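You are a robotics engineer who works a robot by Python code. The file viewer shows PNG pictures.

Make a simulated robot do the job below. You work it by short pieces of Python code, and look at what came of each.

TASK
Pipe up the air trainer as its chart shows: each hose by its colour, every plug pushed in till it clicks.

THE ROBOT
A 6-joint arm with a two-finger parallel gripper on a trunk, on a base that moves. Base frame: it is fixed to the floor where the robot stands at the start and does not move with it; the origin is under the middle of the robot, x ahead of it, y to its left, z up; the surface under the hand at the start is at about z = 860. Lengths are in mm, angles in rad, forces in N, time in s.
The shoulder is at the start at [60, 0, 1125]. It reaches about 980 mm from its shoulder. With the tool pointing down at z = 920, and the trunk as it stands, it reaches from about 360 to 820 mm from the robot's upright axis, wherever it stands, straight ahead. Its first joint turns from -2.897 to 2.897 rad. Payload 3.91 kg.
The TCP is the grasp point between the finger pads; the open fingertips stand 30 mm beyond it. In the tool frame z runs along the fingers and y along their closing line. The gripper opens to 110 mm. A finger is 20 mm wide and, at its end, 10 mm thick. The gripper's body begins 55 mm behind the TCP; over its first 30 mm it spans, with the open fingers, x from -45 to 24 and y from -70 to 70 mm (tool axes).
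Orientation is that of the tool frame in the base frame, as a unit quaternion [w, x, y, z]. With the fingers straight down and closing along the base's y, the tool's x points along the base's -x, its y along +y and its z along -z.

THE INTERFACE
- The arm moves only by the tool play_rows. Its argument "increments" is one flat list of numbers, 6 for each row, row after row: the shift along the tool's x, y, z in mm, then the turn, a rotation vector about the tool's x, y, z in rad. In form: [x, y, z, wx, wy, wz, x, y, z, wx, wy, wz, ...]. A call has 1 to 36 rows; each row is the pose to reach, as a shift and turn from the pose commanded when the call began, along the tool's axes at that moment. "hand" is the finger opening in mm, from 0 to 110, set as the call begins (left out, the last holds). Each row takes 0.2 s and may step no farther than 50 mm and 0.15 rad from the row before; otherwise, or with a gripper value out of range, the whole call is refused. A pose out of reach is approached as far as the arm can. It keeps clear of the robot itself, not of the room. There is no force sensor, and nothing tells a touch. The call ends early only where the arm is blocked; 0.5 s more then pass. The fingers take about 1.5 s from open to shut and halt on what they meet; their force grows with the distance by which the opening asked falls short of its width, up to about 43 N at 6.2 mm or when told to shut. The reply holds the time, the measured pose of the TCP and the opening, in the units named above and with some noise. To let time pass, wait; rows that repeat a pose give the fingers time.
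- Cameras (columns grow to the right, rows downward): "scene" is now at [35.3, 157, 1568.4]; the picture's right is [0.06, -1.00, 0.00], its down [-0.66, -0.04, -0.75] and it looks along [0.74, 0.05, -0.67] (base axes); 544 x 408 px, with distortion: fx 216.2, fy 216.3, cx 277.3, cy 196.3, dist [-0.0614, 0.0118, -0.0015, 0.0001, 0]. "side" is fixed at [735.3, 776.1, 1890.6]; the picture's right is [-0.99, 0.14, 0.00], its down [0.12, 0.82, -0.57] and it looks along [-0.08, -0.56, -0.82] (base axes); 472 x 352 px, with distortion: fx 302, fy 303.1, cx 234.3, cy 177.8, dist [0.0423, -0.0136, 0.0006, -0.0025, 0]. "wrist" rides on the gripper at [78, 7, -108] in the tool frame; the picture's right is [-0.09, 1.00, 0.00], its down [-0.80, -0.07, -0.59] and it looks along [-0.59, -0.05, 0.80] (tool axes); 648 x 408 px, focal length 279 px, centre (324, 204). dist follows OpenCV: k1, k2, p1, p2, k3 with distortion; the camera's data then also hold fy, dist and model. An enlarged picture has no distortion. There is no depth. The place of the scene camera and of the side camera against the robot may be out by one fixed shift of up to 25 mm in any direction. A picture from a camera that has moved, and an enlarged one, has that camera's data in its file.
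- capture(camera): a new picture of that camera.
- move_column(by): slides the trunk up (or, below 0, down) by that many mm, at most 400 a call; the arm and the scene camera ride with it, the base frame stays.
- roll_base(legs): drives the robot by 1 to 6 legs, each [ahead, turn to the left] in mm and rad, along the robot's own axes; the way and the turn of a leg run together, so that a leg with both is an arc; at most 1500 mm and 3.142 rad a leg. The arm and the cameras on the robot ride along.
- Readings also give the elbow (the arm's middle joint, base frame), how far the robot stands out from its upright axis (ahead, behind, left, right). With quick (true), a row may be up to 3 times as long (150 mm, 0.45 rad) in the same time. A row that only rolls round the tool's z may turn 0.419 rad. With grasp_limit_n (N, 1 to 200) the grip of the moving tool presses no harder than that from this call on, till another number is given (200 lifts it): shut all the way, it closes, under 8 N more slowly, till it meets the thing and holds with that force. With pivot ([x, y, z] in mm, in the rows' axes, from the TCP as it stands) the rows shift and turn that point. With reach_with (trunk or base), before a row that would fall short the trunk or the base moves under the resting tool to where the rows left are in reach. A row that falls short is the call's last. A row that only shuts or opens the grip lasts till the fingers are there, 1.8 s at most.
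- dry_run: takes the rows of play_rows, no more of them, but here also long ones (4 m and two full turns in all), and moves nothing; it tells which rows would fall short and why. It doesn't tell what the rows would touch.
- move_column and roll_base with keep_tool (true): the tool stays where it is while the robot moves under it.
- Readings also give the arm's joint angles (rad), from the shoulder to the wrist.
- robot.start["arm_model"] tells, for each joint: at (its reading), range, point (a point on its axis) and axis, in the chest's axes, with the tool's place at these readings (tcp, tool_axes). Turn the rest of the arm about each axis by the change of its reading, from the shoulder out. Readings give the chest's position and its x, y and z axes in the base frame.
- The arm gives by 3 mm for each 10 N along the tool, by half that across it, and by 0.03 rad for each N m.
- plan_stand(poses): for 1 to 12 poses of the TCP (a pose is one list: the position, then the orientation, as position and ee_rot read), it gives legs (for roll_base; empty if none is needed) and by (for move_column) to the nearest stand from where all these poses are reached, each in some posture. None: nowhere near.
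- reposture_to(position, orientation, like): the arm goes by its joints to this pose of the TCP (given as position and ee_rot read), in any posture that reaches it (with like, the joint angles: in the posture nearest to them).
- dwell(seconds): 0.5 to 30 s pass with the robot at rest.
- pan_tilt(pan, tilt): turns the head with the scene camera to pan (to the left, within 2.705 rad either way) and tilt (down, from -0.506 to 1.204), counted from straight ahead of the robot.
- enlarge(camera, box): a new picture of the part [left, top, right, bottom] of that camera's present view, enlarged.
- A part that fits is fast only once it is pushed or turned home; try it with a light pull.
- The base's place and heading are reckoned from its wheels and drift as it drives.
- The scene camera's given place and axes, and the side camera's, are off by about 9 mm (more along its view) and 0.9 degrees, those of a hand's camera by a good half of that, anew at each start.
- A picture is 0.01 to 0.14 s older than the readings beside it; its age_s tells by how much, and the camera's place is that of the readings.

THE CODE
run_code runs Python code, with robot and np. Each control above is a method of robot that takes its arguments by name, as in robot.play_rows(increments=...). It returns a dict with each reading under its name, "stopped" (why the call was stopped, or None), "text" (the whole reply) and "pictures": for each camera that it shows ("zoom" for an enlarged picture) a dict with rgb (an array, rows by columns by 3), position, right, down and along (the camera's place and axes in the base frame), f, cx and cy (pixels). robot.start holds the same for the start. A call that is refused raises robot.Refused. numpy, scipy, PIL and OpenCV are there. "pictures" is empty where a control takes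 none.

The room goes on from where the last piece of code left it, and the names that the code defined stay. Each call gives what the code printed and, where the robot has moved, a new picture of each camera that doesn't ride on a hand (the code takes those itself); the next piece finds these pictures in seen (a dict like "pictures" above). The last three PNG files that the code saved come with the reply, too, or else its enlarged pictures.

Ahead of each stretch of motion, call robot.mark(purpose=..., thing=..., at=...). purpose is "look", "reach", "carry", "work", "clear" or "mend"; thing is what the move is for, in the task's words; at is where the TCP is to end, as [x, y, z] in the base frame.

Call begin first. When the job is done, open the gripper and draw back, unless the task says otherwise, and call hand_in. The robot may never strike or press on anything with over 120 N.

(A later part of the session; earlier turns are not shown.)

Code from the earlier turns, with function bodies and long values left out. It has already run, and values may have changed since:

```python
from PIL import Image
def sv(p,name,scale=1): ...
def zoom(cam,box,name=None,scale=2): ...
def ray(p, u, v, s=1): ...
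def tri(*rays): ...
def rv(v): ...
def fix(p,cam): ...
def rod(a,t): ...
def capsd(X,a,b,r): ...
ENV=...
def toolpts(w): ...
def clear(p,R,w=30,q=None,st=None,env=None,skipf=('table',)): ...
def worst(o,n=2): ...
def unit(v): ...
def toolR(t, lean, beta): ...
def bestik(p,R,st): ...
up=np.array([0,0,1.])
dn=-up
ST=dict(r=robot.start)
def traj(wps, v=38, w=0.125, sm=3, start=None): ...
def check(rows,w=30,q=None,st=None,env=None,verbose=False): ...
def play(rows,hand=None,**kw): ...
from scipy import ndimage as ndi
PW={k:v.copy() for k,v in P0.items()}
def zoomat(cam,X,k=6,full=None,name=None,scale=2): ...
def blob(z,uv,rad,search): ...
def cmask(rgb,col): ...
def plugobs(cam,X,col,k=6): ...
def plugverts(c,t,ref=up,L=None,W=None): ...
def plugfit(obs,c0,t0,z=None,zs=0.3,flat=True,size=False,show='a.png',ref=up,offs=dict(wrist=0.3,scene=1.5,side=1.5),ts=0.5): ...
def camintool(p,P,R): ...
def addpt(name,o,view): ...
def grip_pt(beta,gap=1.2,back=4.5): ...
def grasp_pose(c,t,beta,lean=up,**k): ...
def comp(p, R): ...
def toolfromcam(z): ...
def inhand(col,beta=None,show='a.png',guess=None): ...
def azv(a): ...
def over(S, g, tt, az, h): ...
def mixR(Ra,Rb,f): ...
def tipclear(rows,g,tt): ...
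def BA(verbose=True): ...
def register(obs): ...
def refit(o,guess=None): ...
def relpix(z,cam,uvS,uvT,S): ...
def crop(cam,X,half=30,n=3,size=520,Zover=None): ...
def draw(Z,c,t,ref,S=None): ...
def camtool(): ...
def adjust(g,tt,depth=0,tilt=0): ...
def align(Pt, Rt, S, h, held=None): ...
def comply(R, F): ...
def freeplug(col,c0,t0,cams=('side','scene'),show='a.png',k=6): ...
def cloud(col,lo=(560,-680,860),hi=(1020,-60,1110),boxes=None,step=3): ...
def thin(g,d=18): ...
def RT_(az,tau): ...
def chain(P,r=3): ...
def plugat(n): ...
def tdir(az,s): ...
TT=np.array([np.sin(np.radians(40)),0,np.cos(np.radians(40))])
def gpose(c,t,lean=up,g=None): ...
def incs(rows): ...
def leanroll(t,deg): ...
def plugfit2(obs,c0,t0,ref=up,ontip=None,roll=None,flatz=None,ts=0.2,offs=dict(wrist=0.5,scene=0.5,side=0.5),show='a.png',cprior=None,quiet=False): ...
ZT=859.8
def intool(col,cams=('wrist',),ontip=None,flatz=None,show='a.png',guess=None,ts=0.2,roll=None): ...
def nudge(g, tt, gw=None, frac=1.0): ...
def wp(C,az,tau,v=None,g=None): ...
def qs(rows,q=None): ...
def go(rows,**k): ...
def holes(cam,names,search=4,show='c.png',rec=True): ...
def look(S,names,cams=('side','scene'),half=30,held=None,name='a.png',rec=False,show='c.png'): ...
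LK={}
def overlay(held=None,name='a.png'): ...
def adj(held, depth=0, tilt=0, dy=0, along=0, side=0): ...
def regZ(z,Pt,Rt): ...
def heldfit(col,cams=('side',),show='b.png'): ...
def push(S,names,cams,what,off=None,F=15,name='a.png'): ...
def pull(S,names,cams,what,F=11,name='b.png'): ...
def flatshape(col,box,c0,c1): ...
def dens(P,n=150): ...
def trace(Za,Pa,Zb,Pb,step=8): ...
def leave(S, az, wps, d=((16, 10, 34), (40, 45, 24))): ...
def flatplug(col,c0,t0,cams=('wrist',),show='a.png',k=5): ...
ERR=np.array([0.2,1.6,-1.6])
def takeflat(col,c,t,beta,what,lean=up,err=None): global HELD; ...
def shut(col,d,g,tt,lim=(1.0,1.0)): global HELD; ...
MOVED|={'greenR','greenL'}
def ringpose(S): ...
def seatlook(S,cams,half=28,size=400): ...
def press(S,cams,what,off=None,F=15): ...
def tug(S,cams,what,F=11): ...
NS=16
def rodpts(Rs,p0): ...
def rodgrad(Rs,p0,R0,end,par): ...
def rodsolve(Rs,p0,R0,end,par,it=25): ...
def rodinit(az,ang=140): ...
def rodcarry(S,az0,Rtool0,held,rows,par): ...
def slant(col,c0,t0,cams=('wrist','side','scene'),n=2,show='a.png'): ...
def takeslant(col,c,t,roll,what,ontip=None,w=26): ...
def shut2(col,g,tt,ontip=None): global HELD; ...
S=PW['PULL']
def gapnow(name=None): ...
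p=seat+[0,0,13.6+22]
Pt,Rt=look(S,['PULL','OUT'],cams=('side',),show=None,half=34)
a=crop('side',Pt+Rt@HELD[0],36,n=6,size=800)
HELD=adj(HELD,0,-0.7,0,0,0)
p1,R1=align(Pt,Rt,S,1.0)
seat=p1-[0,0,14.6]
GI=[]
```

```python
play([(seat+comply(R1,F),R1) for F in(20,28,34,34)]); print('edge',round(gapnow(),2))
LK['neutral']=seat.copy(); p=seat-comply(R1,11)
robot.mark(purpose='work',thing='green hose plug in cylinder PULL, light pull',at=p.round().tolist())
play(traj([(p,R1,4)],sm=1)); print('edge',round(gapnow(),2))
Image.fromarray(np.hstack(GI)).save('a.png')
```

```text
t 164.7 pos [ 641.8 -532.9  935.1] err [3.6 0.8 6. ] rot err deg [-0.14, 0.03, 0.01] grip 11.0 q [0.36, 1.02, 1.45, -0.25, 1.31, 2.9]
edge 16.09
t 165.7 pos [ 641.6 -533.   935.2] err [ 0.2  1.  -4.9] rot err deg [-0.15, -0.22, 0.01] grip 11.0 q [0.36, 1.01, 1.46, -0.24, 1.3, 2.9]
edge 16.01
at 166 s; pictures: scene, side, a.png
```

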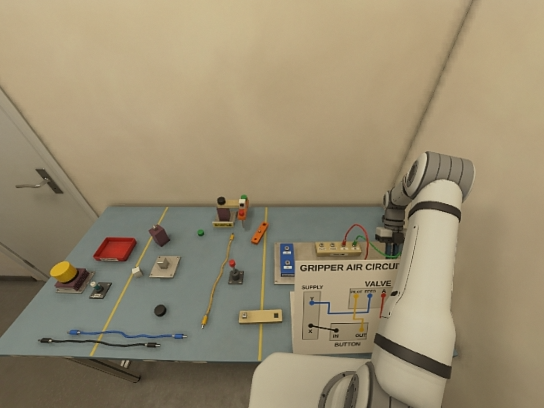

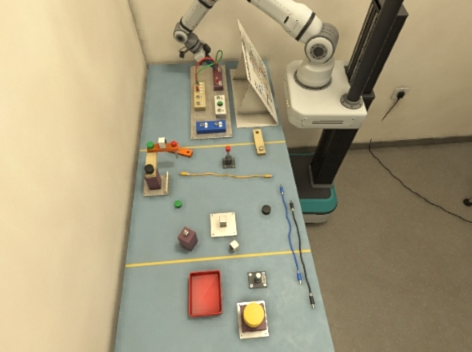

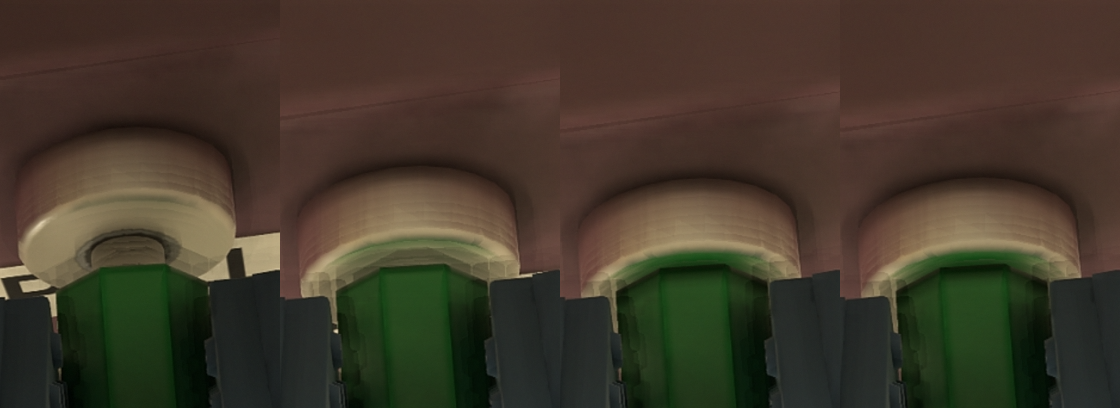

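```python
p=seat-comply(R1,17.5)
play([(p,R1)]); print('edge',round(gapnow(),2))
Image.fromarray(np.hstack(GI[-3:])).save('a.png')
```

```text
t 166.2 pos [ 640.2 -533.7  937.4] err [-1.7  0.4 -4.3] rot err deg [-0.12, -0.22, 0.12] grip 11.0 q [0.36, 1.01, 1.46, -0.25, 1.3, 2.91]
edge 14.28
at 166 s; pictures: scene, side, a.png
```

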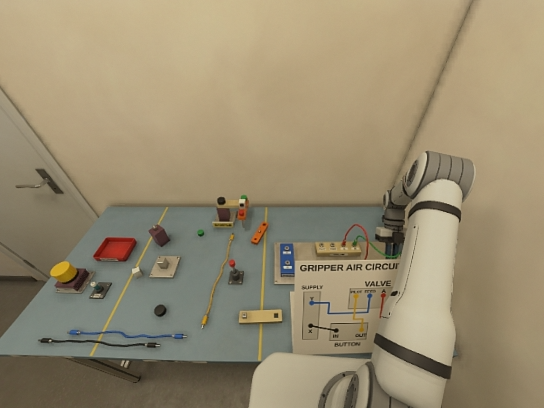

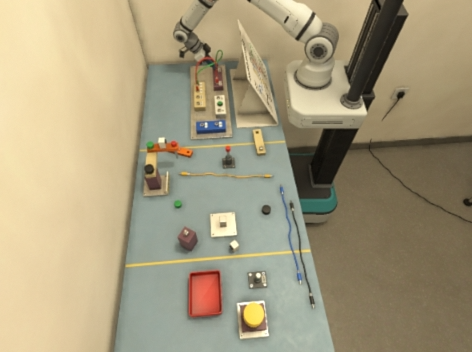

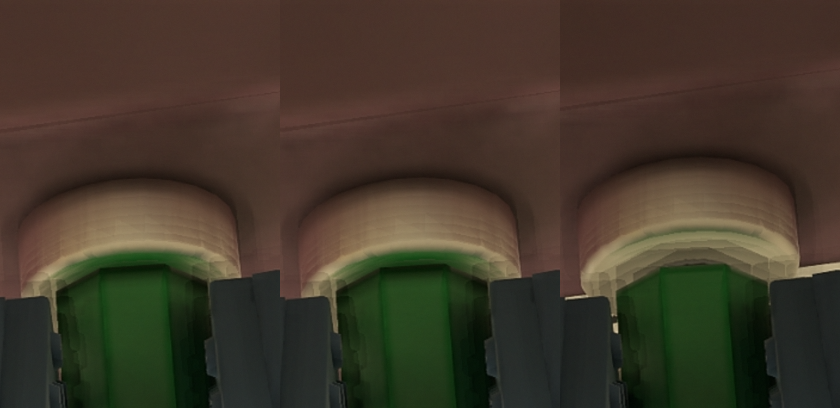

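```python
def edge2():
    z=zoom('wrist',[285,112,375,169]); a=z['rgb'].astype(float); GI.append(z['rgb'][:,170:450])
    g=ndi.gaussian_filter1d(a[:,290:320].mean((1,2)),1.0); d=np.gradient(g); i=np.argmax(d[140:200])+140
    return (i+(d[i-1]-d[i+1])/(2*(d[i-1]-2*d[i]+d[i+1])))/(z['f']/168)
robot.mark(purpose='work',thing='green hose plug into cylinder PULL',at=seat.round().tolist())
GI=[]; log=[]
import io,contextlib
for F in(6,9,11,13,15,17,19,24,45):
    with contextlib.redirect_stdout(io.StringIO()): play(traj([(seat+comply(R1,F),R1,4)],sm=0.01))
    log.append((F,round(float(comply(R1,F)[2]),2),round(float(edge2()),2)))
print(log)
Image.fromarray(np.hstack(GI[-4:])).save('a.png')
```

```text
[(6, -1.46, 14.2), (9, -2.19, 14.26), (11, -2.67, 14.27), (13, -3.16, 14.55), (15, -3.64, 14.59), (17, -4.13, 15.78), (19, -4.61, 15.85), (24, -5.83, 16.06), (45, -10.93, 16.09)]
at 170 s; pictures: scene, side, a.png
```

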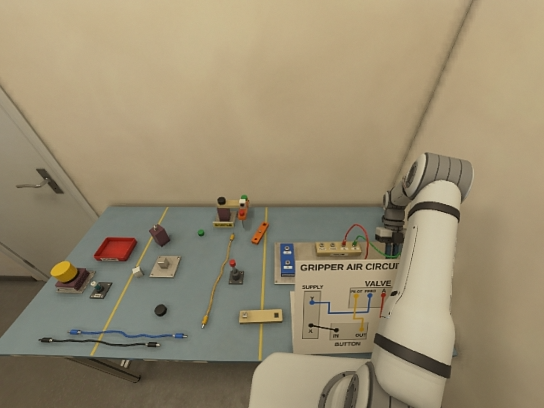

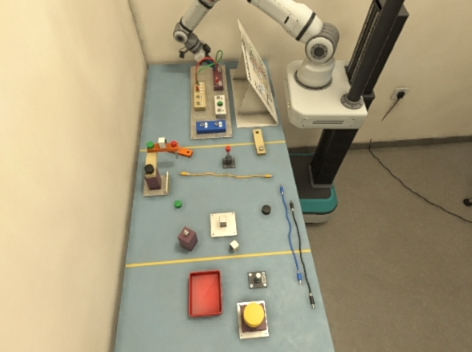

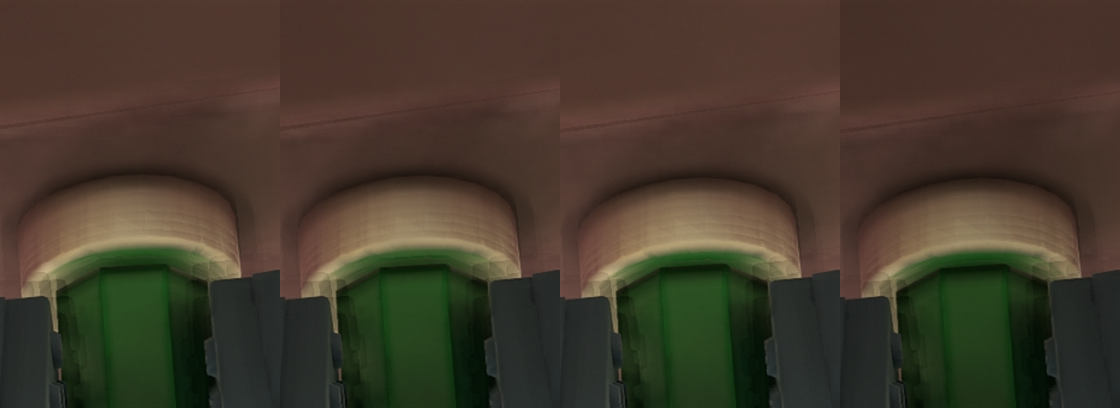

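```python
robot.mark(purpose='work',thing='green hose plug in cylinder PULL, light pull',at=(seat+[0,0,4]).round().tolist())
GI=[]; log=[]
for F in(11,13,15.5,18):
    with contextlib.redirect_stdout(io.StringIO()): play(traj([(seat-comply(R1,F),R1,4)],sm=0.01))
    e=float(edge2()); log.append((F,round(float(-comply(R1,F)[2]),2),round(e,2)))
    if e<15.6: break
print(log)
Image.fromarray(np.hstack(GI[-4:])).save('a.png')
```

```text
[(11, 2.67, 16.03), (13, 3.16, 14.85)]
at 171 s; pictures: scene, side, a.png
```

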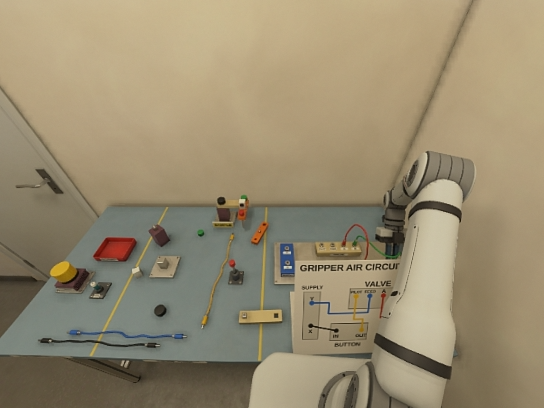

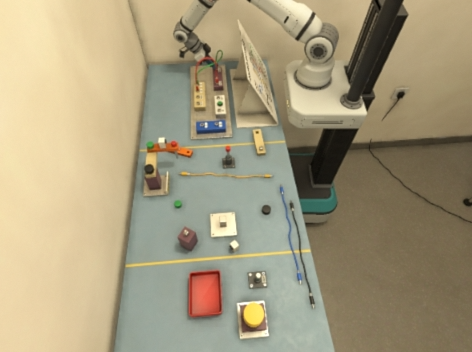

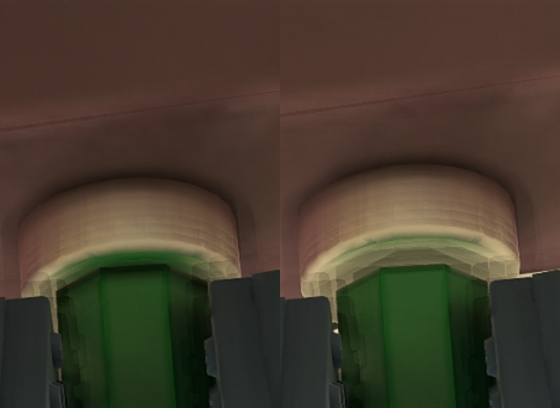

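```python
robot.mark(purpose='work',thing='green hose plug into cylinder PULL',at=seat.round().tolist())
play(traj([(seat+comply(R1,30),R1,4)],sm=1)); print('edge',round(edge2(),2))
LK['neutral']=seat+[0.3,0.3,-0.8]
cY=PW['yelN'].copy(); cY[2]=ZT+6
po=[plugobs(cam,cY,'yellow') for cam in('scene','side')]
cY,tY=plugfit2(po,cY,azv(171),flatz=ZT+6,roll=0,offs=dict(scene=1,side=1),show='a.png')
for b,ro in[(42,0),(44,-6),(44,6)]:
    pG,RG=grasp_pose(cY,unit([tY[0],tY[1],0]),b,rod(tY,np.radians(ro))@up); q=bestik(pG,RG,ST['st']); print(b,ro,worst(clear(pG,RG,28,q,ST['st']),3),q)
zc=zoom('scene',[190,205,290,335],'b.png'); zs=zoom('side',[130,125,290,215],'c.png')
```

```text
t 172.4 pos [ 640.2 -532.4  934.9] err [1.7 1.3 4.8] rot err deg [-0.08, -0.12, -0.13] grip 11.0 q [0.36, 1.02, 1.45, -0.24, 1.31, 2.9]
edge 16.06
c [489.3 128.5 865.8] az 170 slope -0 roll -0 tipz 862.8 cost 4.9 offs [ 0.4 -0.3  0.4  0.4]
42 0 [('joy', 19), ('table', 39), ('key', 55)] [-0.8  1.1  1.7  0.7  1.2  0.3]
44 -6 [('joy', 14), ('table', 40), ('key', 49)] [-0.8  1.   1.7  0.7  1.1  0.2]
44 6 [('joy', 34), ('table', 40), ('key', 63)] [-0.8  1.1  1.6  0.6  1.2  0.5]
at 172 s; pictures: scene, side, a.png, b.png, c.png
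```

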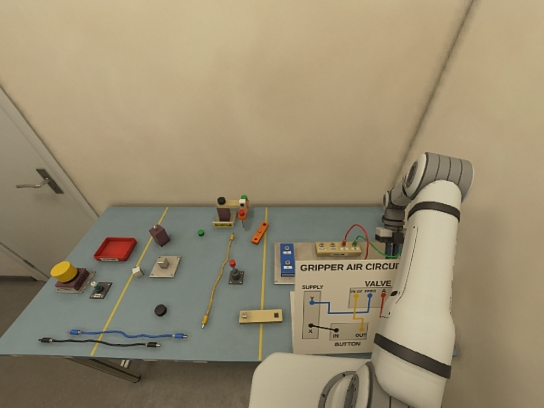

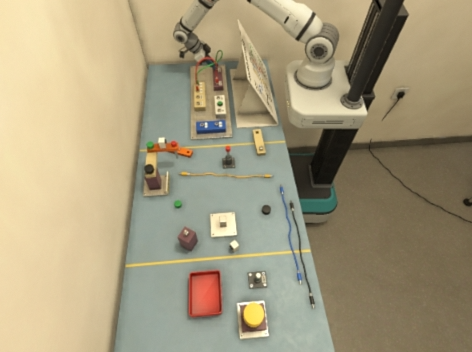

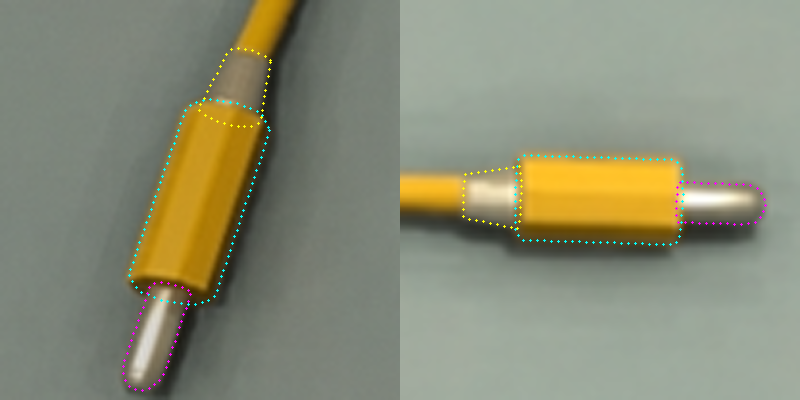

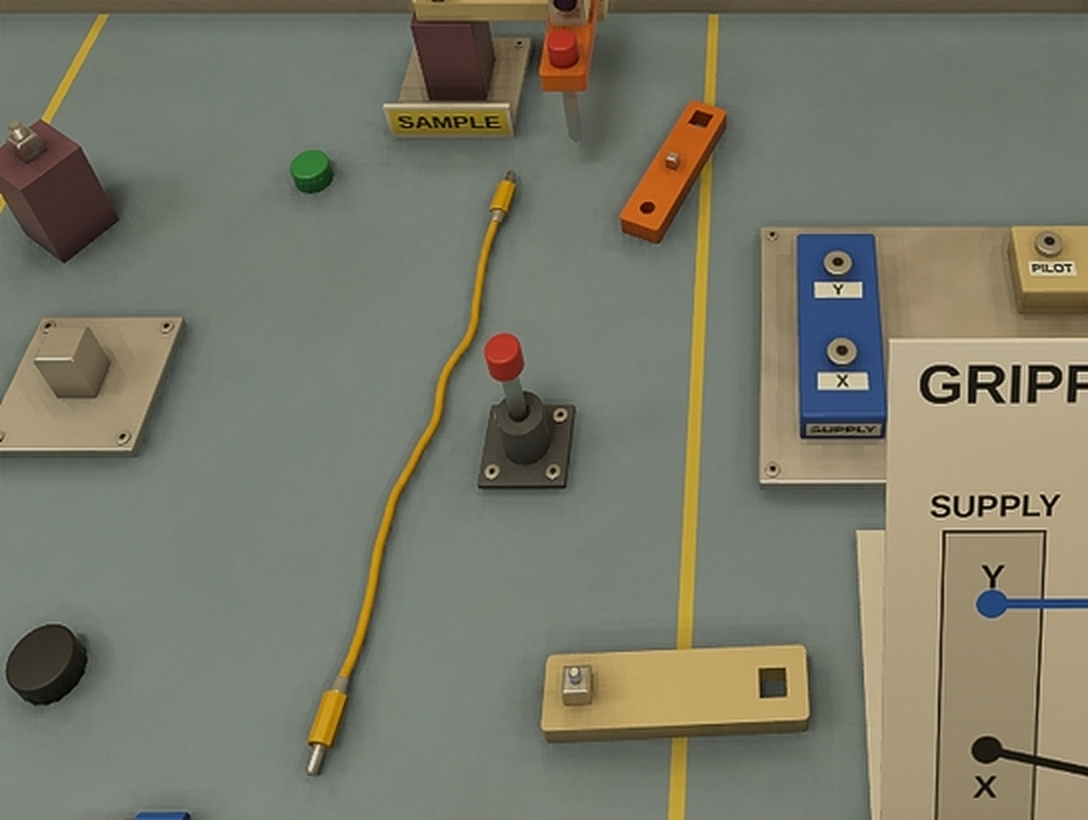

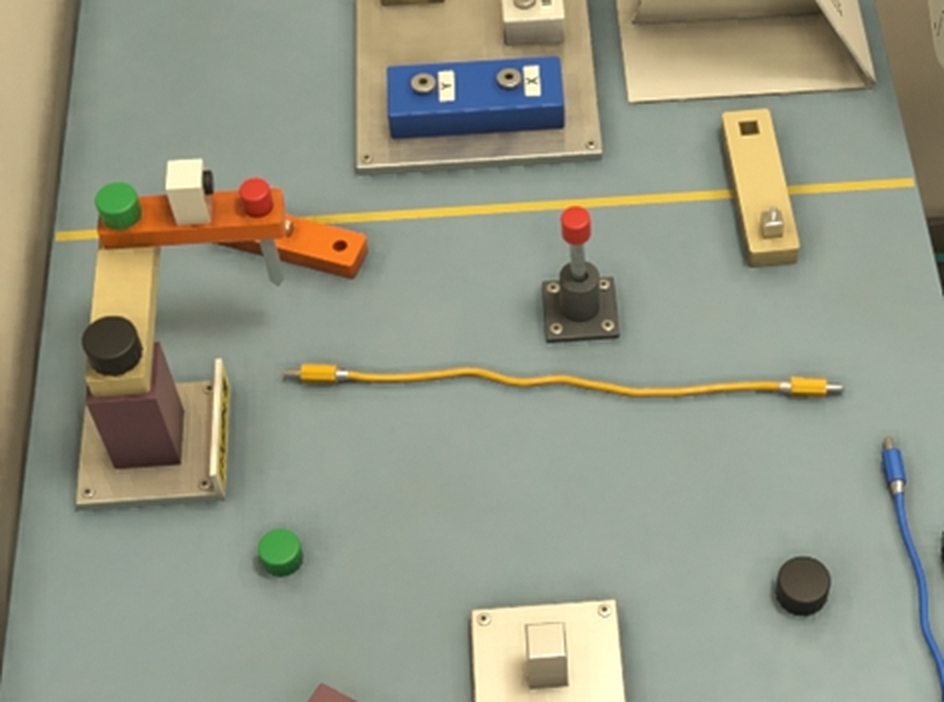

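```python
ENV['pPULL']=plugat('PULL'); ENV['press2']=lambda X:capsd(X,[847,15,985],[940,8,995],27)
ENV['hgreen']=chain([[725,-429,935],[718,-440,965],[690,-465,978],[640,-500,990],[598,-530,1010],[592,-555,1020],[612,-545,995],[623,-532,940]])
BY=44; tY=unit([tY[0],tY[1],0])
pG,RG=grasp_pose(cY,tY,BY,gap=1.0); pre=pG+[0,0,40]-10*tY-ERR
wps=leave(S,-7,[(np.array([760,-500,1060.]),RT_(15,12)),(np.array([790,-370,1110.]),RT_(50,0)),(np.array([720,-130,1110.]),RT_(100,-8)),(np.array([590,90,1050.]),RT_(150,-26)),(pre+[8,0,35],mixR(RT_(150,-26),RG,0.9)),(pre,RG,20)],d=((20,18,37),(52,55,30)))
rows=traj(wps,w=0.14,v=44,sm=2.5); q=check(rows,28); q=check(rows[5:],28,q=qs(rows[:5])[-1])
```

```text
rows 38 joint margin 0.10 max dq 0.11 q end [-0.81, 0.97, 1.69, 0.62, 1.17, 0.39] [('hgreen', (-5, 0)), ('cyl', (0, 0)), ('pPULL', (7, 5)), ('plate', (33, 0))]
rows 33 joint margin 0.10 max dq 0.11 q end [-0.81, 0.97, 1.69, 0.62, 1.17, 0.39] [('hgreen', (5, 0)), ('pPULL', (7, 0)), ('cyl', (8, 0)), ('joy', (38, 32))]
at 172 s; pictures: none, as the robot has not moved
```

```python
play([(LK['neutral']+[0,0,-3],R1),(LK['neutral'],R1)]); print('edge',round(edge2(),2))
wps[0]=(LK['neutral']+[0,0,0.3],R1,0.15)
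rows=traj(wps,w=0.14,v=44,sm=2.5); q=check(rows,28)
robot.mark(purpose='reach',thing='yellow hose plug',at=pG.round().tolist())
r=go(rows,hand=28)
c,t,Pt,Rt=flatplug('yellow',cY,tY)
zs=zoom('side',[165,35,245,115],'b.png')
a=crop('side',PW['PULL']+[0,0,15],26,n=5,size=500); b=crop('side',PW['PUSH']+[0,0,15],26,n=5,size=500)
Image.fromarray(np.hstack([draw(a,PW['PULL']+[0,0,11.3],dn,azv(0)),draw(b,PW['PUSH']+[0,0,11.3],dn,azv(13))])).save('c.png')
```

```text
t 173.1 pos [ 640.3 -532.4  934.9] err [-0.6  1.2 -1.7] rot err deg [-0.04, -0.12, -0.03] grip 11.0 q [0.36, 1.02, 1.45, -0.25, 1.31, 2.9]
edge 16.08
rows 35 joint margin 0.10 max dq 0.11 q end [-0.81, 0.96, 1.7, 0.62, 1.17, 0.39] [('hgreen', (2, 1)), ('cyl', (6, 0)), ('pPULL', (7, 2)), ('joy', (38, 34))]
t 181.0 pos [515.6 122.6 929.6] err [-1.9  0.8 -0.8] rot err deg [0.11, -0.14, -0.06] grip 27.8 q [-0.81, 0.96, 1.69, 0.62, 1.17, 0.39]
c [487.8 127.6 865.9] az 170 slope -0 roll -0 tipz 862.9 cost 1.5 offs [-0. -0.]
tool by camera - command [-1.  -0.5 -0.4]
at 181 s; pictures: scene, side, a.png, b.png, c.png
```

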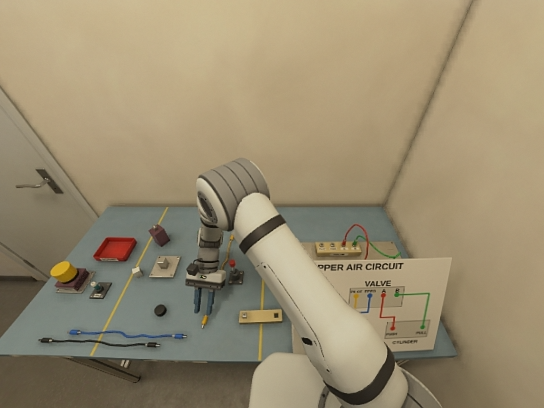

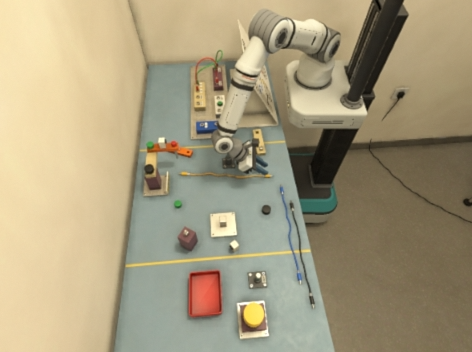

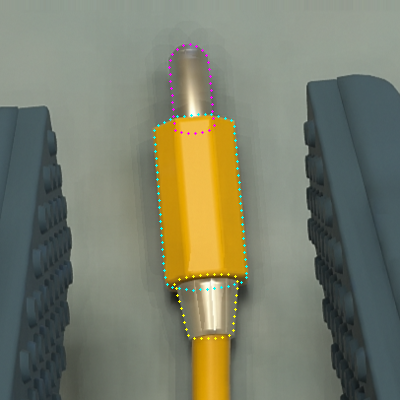

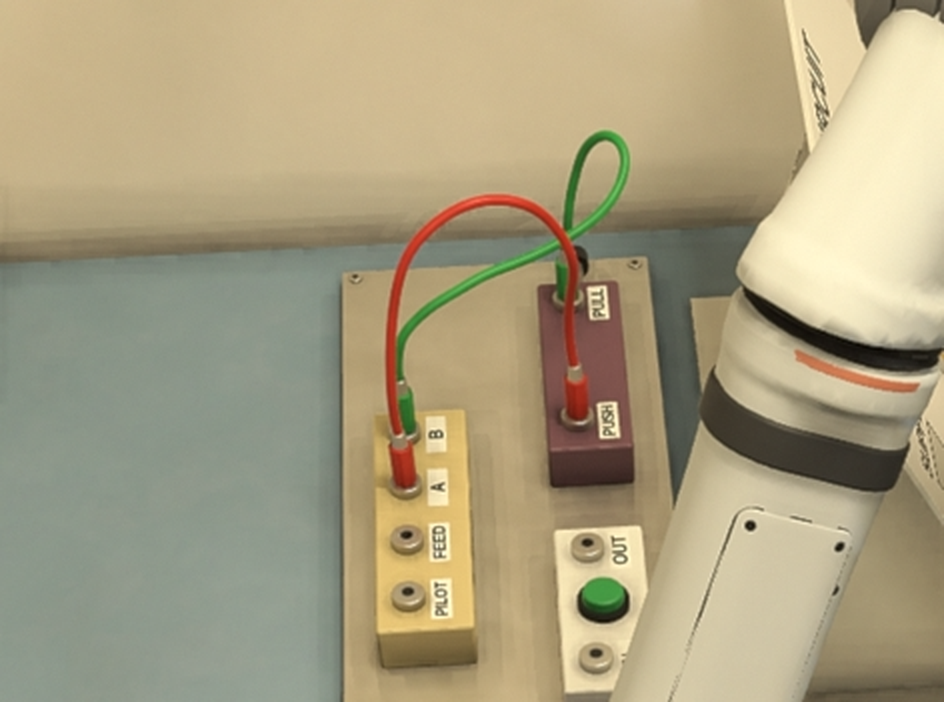

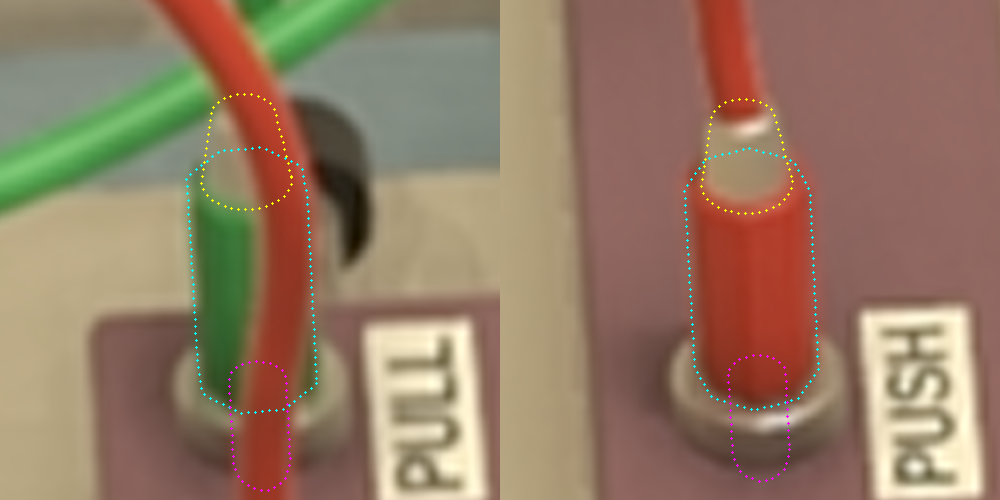

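```python
g,tt,d=takeflat('yellow',c,t,BY,'yellow hose plug',err=np.array([-1.0,-0.5,-0.7]))
if np.linalg.norm(d)<2.8: shut('yellow',d,g,tt)
```

```text
rows 5 joint margin 0.85 max dq 0.03 q end [-0.83, 1.04, 1.68, 0.65, 1.11, 0.35] [('joy', (23, 4)), ('table', (42, 4)), ('key', (55, 4)), ('cap', (98, 4))]
t 182.4 pos [507.4 126.6 888.6] err [-0.   1.9 -0.9] rot err deg [0.11, -0.14, 0.09] grip 27.8 q [-0.83, 1.04, 1.67, 0.65, 1.11, 0.35]
in tool: centre [-2.9 -1.4 30. ] beta 43.9 side 0.2 world [486.6 127.6 865.6]
plug - wanted (world) [-0.9 -1.2  0.1]
t 183.1 pos [505.2 125.2 888.6] err [-1.3  1.7 -1. ] rot err deg [0.11, -0.14, 0.09] grip 10.9 q [-0.83, 1.04, 1.68, 0.66, 1.11, 0.35]
in tool: centre [-2.9 -0.1 29.1] beta 44.1 side 0.9 world [487.2 127.4 865.4]
at 183 s; pictures: scene, side, a.png, b.png
```

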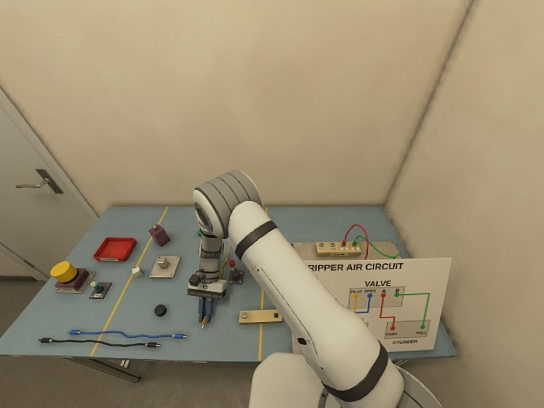

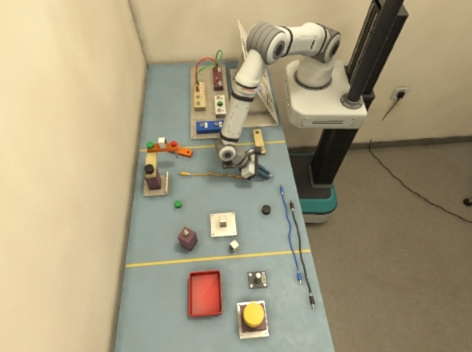

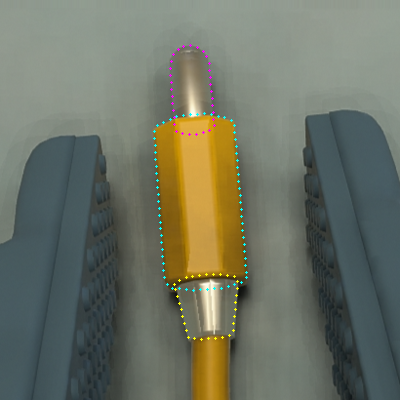

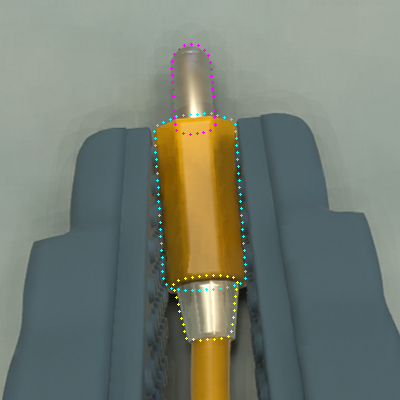

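```python
HELD=(np.array([-2.8,-0.05,29.2]),unit(rod([0,1,0],np.radians(4))@TT+[0,0.004,0]))
MOVED|={'yelN','yelF'}
def wq(C,lean,th,phi,v=None):
    g,tt=HELD; b=np.degrees(np.arctan2(tt[0],tt[2])); R=rod(azv(phi+90),np.radians(th))@toolR(dn,azv(lean),b); p=np.array(C,float)-R@g
    return (p,R) if v is None else (p,R,v)
def rodfree(rows,az0,step=2,par=(0.8,3e-7,6e-5),env=None,pr=True):
    g,tt=HELD; p,R=rows[0]; z=-R@tt; Rb=rv(np.cross(up,z)/np.linalg.norm(np.cross(up,z))*np.arccos(z[2])); rel=R.T@Rb; Rs=np.array([Rb]*NS); out=[]
    for i in list(range(0,len(rows),step))+[len(rows)-1]:
        p,R=rows[i]; p0=p+R@(g-20*tt); Rs=rodsolve(Rs,p0,R@rel,None,par,10); P=rodpts(Rs,p0); P=np.vstack([P,P[-1]+20*Rs[-1,:,2],P[-1]+42*Rs[-1,:,2]])
        c={k:(f(P)-5).min() for k,f in (env or ENV).items() if k!='table'}
        T=toolpts(12)[20:]; dT=(np.linalg.norm(P[:,None]-(T[:,:3]@R.T+p)[None],axis=2)-T[:,3]-3).min()
        if pr: print(i,'plug',(p+R@g).round(),'free tip',P[-1].round(),worst(c),'hand',round(dT))
        out.append(P)
    return out
S=PW['OUT']; AZ=85
pH,RH=over(S,*HELD,AZ,7); pH=pH-ERR*[1,0.7,0.7]
wps=[wq([488,128,905],170,82,-10,22),wq([495,128,1040],170,48,-10,34),wq([505,115,1175],160,25,-10,34),wq([580,-60,1185],120,20,0,30),wq([634,-270,1140],90,20,5,30),wq([636,-318,1005],86,18,8,26),(pH+[0,0,14],mixR(wq([0,0,0],86,18,8)[1],RH,0.75),16),(pH,RH,8)]
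rows=traj(wps,w=0.12,sm=3); q=check(rows,12); print(tipclear(rows[3:],*HELD))
out=rodfree(rows,-10)
```

```text
rows 38 joint margin 0.19 max dq 0.18 q end [-0.35, 0.76, 2.13, -1.06, 0.87, 2.82] [('button', (26, 37)), ('joy', (27, 0)), ('btn', (32, 37)), ('table', (48, 0))]
{'button': 8}
0 plug [488. 127. 871.] free tip [836.  62. 862.] [('joy', 26), ('press', 31)] hand 42
2 plug [488. 128. 899.] free tip [837.  67. 863.] [('joy', 27), ('press', 35)] hand 45
4 plug [490. 128. 948.] free tip [812.  72. 829.] [('joy', 39), ('press', 64)] hand 57
6 plug [ 493.  128. 1003.] free tip [785.  76. 860.] [('joy', 44), ('press', 69)] hand 57
8 plug [ 497.  125. 1063.] free tip [702.  86. 863.] [('joy', 34), ('orange', 117)] hand 57
10 plug [ 502.  119. 1130.] free tip [708.  77. 951.] [('joy', 53), ('press2', 124)] hand 57
12 plug [ 516.   91. 1172.] free tip [ 724.   52. 1008.] [('joy', 77), ('press2', 98)] hand 57
14 plug [ 540.   36. 1179.] free tip [ 750.    6. 1020.] [('press2', 71), ('press', 82)] hand 56
16 plug [ 564.  -22. 1182.] free tip [ 776.  -37. 1027.] [('press2', 65), ('press', 75)] hand 54
18 plug [ 584.  -78. 1180.] free tip [ 797.  -80. 1026.] [('press2', 83), ('press', 93)] hand 52
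20 plug [ 599. -135. 1169.] free tip [ 812. -130. 1015.] [('chart', 93), ('press2', 120)] hand 48
22 plug [ 614. -191. 1157.] free tip [ 827. -181. 1003.] [('chart', 97), ('supply', 119)] hand 45
24 plug [ 627. -245. 1143.] free tip [ 840. -230.  989.] [('chart', 106), ('valve', 125)] hand 41
26 plug [ 634. -280. 1111.] free tip [ 847. -260.  958.] [('valve', 104), ('chart', 108)] hand 36
28 plug [ 635. -297. 1063.] free tip [ 847. -274.  911.] [('plate', 78), ('valve', 85)] hand 34
30 plug [ 636. -313. 1016.] free tip [ 847. -286.  868.] [('plate', 62), ('valve', 70)] hand 31
32 plug [ 635. -320.  979.] free tip [ 875. -288.  865.] [('hred', 76), ('valve', 77)] hand 30
34 plug [ 635. -322.  951.] free tip [ 877. -291.  851.] [('button', 64), ('btn', 65)] hand 31
36 plug [ 635. -323.  938.] free tip [ 878. -291.  846.] [('button', 51), ('btn', 55)] hand 31
37 plug [ 636. -323.  936.] free tip [ 878. -290.  846.] [('button', 49), ('btn', 54)] hand 31
at 183 s; pictures: none, as the robot has not moved
```

```python
rows=traj(wps[:5],w=0.12,sm=3.5); check(rows,12)
robot.mark(purpose='carry',thing='yellow hose plug to button OUT',at=pH.round().tolist())
r=go(rows)
zs=zoom('side',[125,10,290,215],'b.png')
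```

```text
rows 28 joint margin 0.56 max dq 0.18 q end [-0.45, 0.44, 1.94, -0.67, 1.41, 2.07] [('joy', (26, 0)), ('table', (47, 0)), ('key', (56, 0)), ('chart', (66, 21))]
t 189.2 pos [ 640.9 -246.2 1154.5] err [ 0.5  0.9 -2.7] rot err deg [0.05, -0.19, -0.08] grip 10.9 q [-0.45, 0.44, 1.94, -0.67, 1.4, 2.08]
at 189 s; pictures: scene, side, b.png
```

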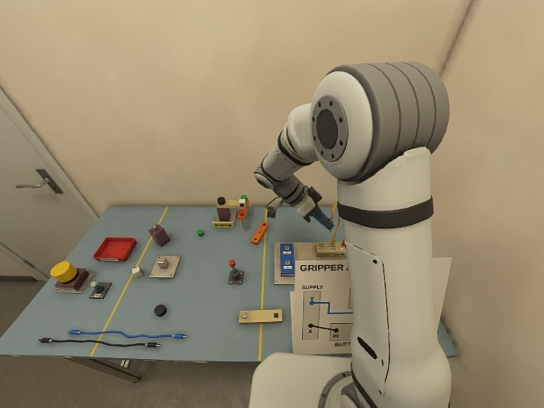

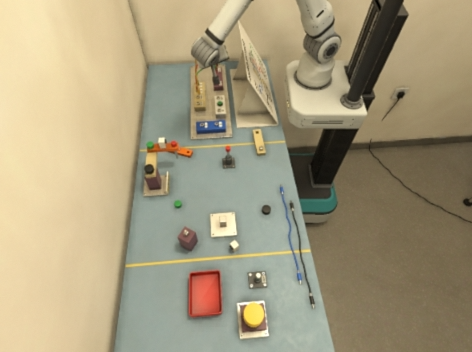

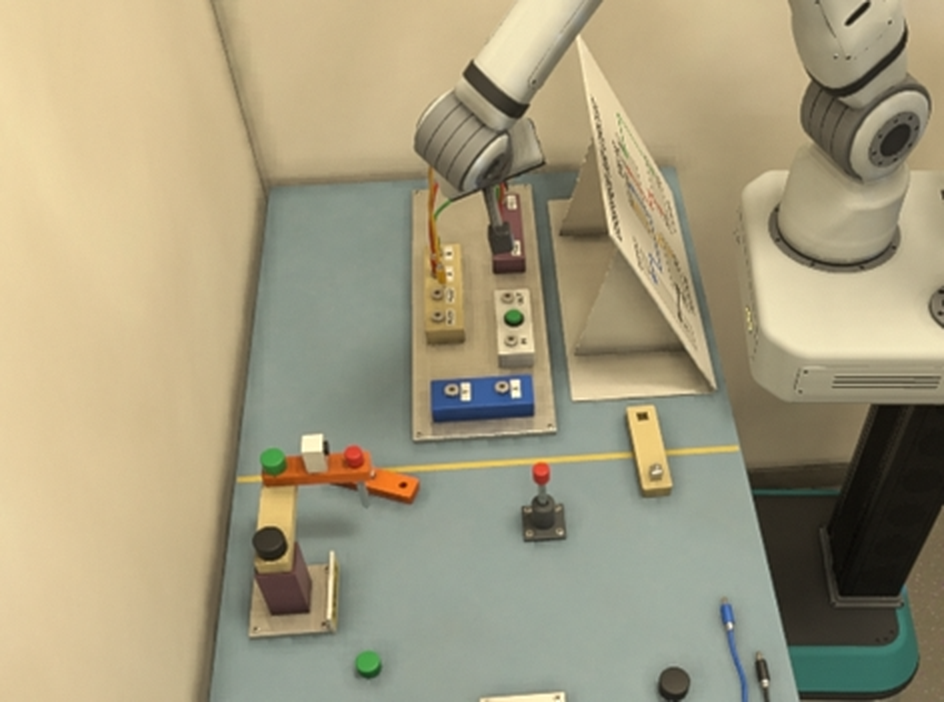

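```python
zs=zoom('side',[170,35,245,120],'a.png'); zc=zoom('scene',[280,180,375,270],'b.png')
w=robot.capture(camera='wrist')['pictures']['wrist']; sv(w,'c.png',1.5)
```

```text
at 191 s; pictures: a.png, b.png, c.png
```

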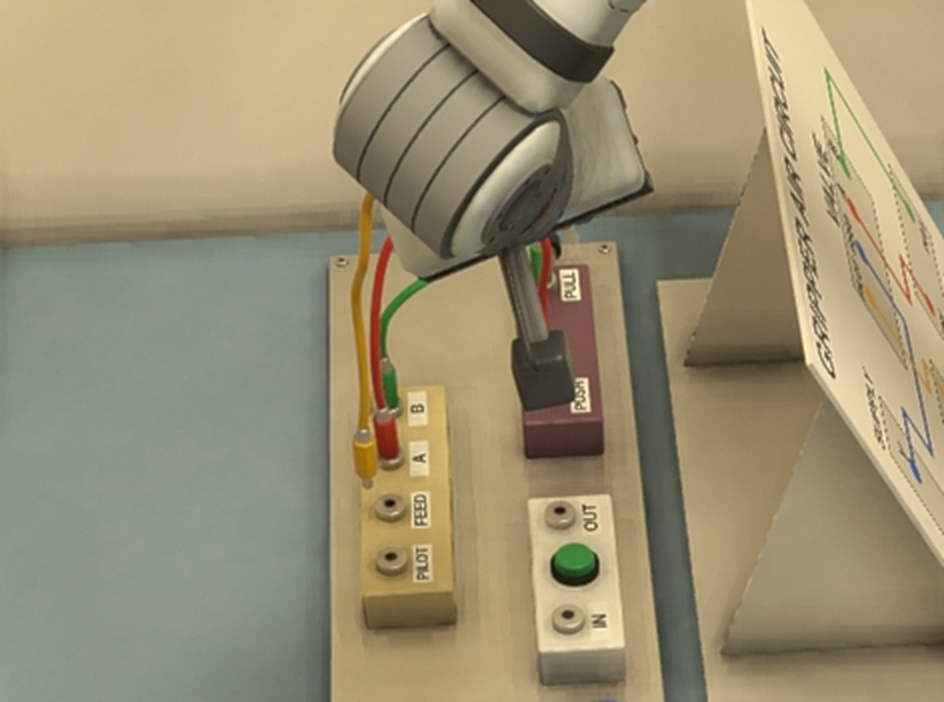

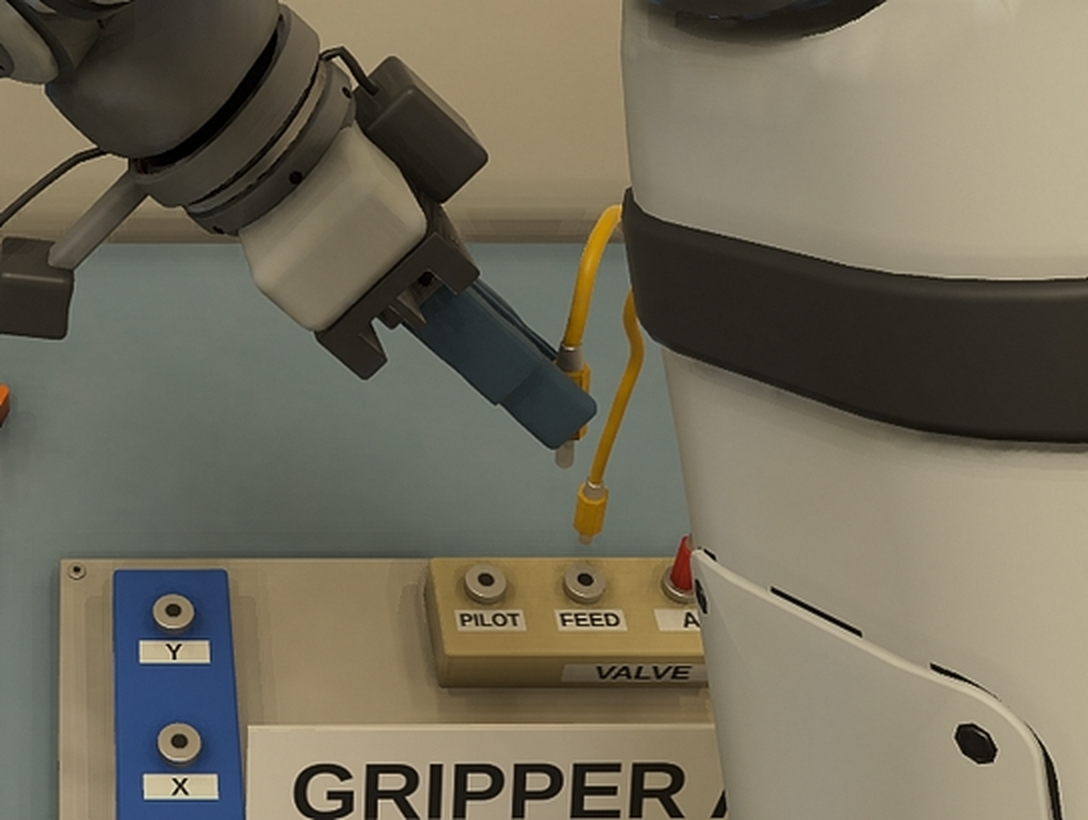

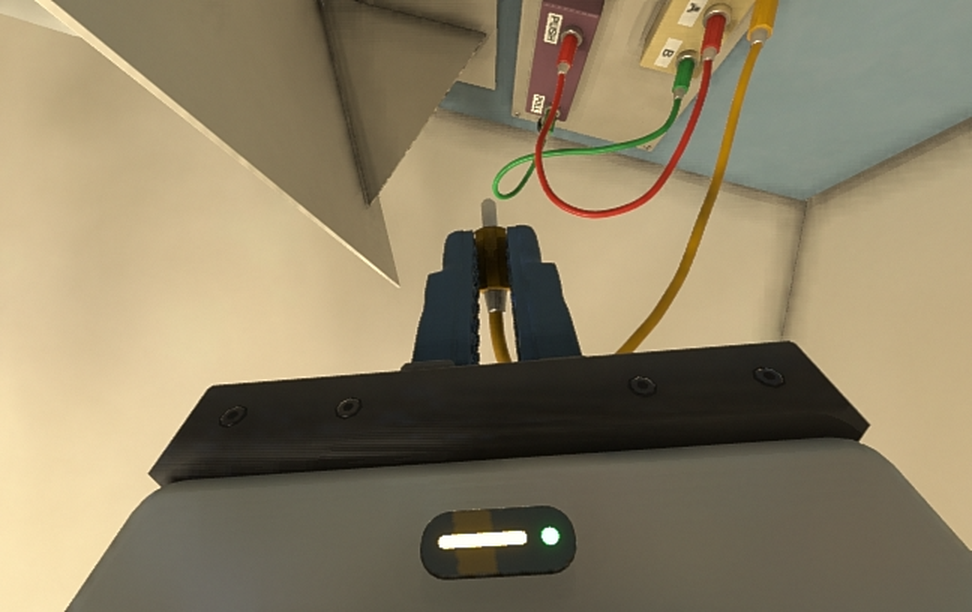

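```python
ZS=fix(zs,'side');ZC=fix(zc,'scene')
print(tri(ray(ZS,366,459,2),ray(ZC,591,511,2)),tri(ray(ZS,368,484,2),ray(ZC,585,539,2)),'held',ST['p']+ST['R']@HELD[0])
p,R=ST['p'],ST['R']; g,tt=HELD; z=-R@tt; Rb=rv(np.cross(up,z)/np.linalg.norm(np.cross(up,z))*np.arccos(z[2]))
for par in[(0.8,8e-7,2e-4),(0.8,6e-7,3e-4),(0.8,1e-6,4e-4),(0.8,1.5e-6,2e-4)]:
    Rs=rodsolve(rodinit(5,175),p+R@(g-20*tt),Rb,None,par,60); P=rodpts(Rs,p+R@(g-20*tt)); s=str(par)+' hang '+str((P[-1]+20*Rs[-1,:,2]).round())
    print(s)
```

```text
(array([ 741.1, -340.2,  937.2]), [0.6, 0.6]) (array([ 741.5, -341.4,  917.9]), [0.0, 0.0]) held [ 634.5 -269.  1137.2]
(0.8, 8e-07, 0.0002) hang [ 747. -259.  924.]
(0.8, 6e-07, 0.0003) hang [ 738. -260.  918.]
(0.8, 1e-06, 0.0004) hang [ 721. -262.  904.]
(0.8, 1.5e-06, 0.0002) hang [ 729. -261.  909.]
at 191 s; pictures: none, as the robot has not moved
```

```python
PAR=(0.8,6e-7,2e-4)
wps=[wq([700,-268,1150],90,21,22,20),wq([762,-280,1125],90,22,35,18),wq([758,-287,1078],90,22,32,16),wq([700,-303,1042],88,16,25,20),wq([648,-318,985],86,7,20,20),(pH+[0,0,12],RH,16),(pH,RH,8)]
rows=traj(wps,w=0.12,sm=3); q=check(rows,12); print(tipclear(rows[3:],*HELD))
```

```text
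rows 25 joint margin 0.19 max dq 0.08 q end [-0.35, 0.76, 2.13, -1.06, 0.87, 2.82] [('button', (26, 24)), ('btn', (32, 24)), ('sup', (49, 24)), ('chart', (55, 22))]
{'button': 8}
at 191 s; pictures: none, as the robot has not moved
```

```python
robot.mark(purpose='carry',thing='yellow hose plug to button OUT',at=pH.round().tolist())
r=go(rows)
zs=zoom('side',[140,45,245,140],'b.png')
Pt,Rt=look(S,['OUT','IN','FEED','PILOT'],cams=('side',),rec=True,show=None)
w=robot.capture(camera='wrist')['pictures']['wrist']; sv(w,'c.png',1.5)
```

```text
t 196.2 pos [ 637.8 -299.   955.6] err [0.3 1.4 0.3] rot err deg [0.28, -0.03, 0.2] grip 10.9 q [-0.36, 0.76, 2.12, -1.05, 0.87, 2.81]
OUT off [-0.8 -2.4] dia [3.3 7. ] exp [3.3 7. ] ok
FEED off [ 0.2 -2.5] dia [2.7 8.1] exp [2.7 8.2] ok
PILOT off [ 0.2 -2. ] dia [3.2 9. ] exp [3.2 9.1] ok
registered tool [ 636.7 -298.5  954.2] cmd [ 637.5 -300.4  955.3] read [ 637.8 -299.   955.6] cost 1.0
tip - socket [-1.   1.   6.8] axis [0.003, 0.006, -1.0]
at 196 s; pictures: scene, side, b.png, a.png, c.png
```

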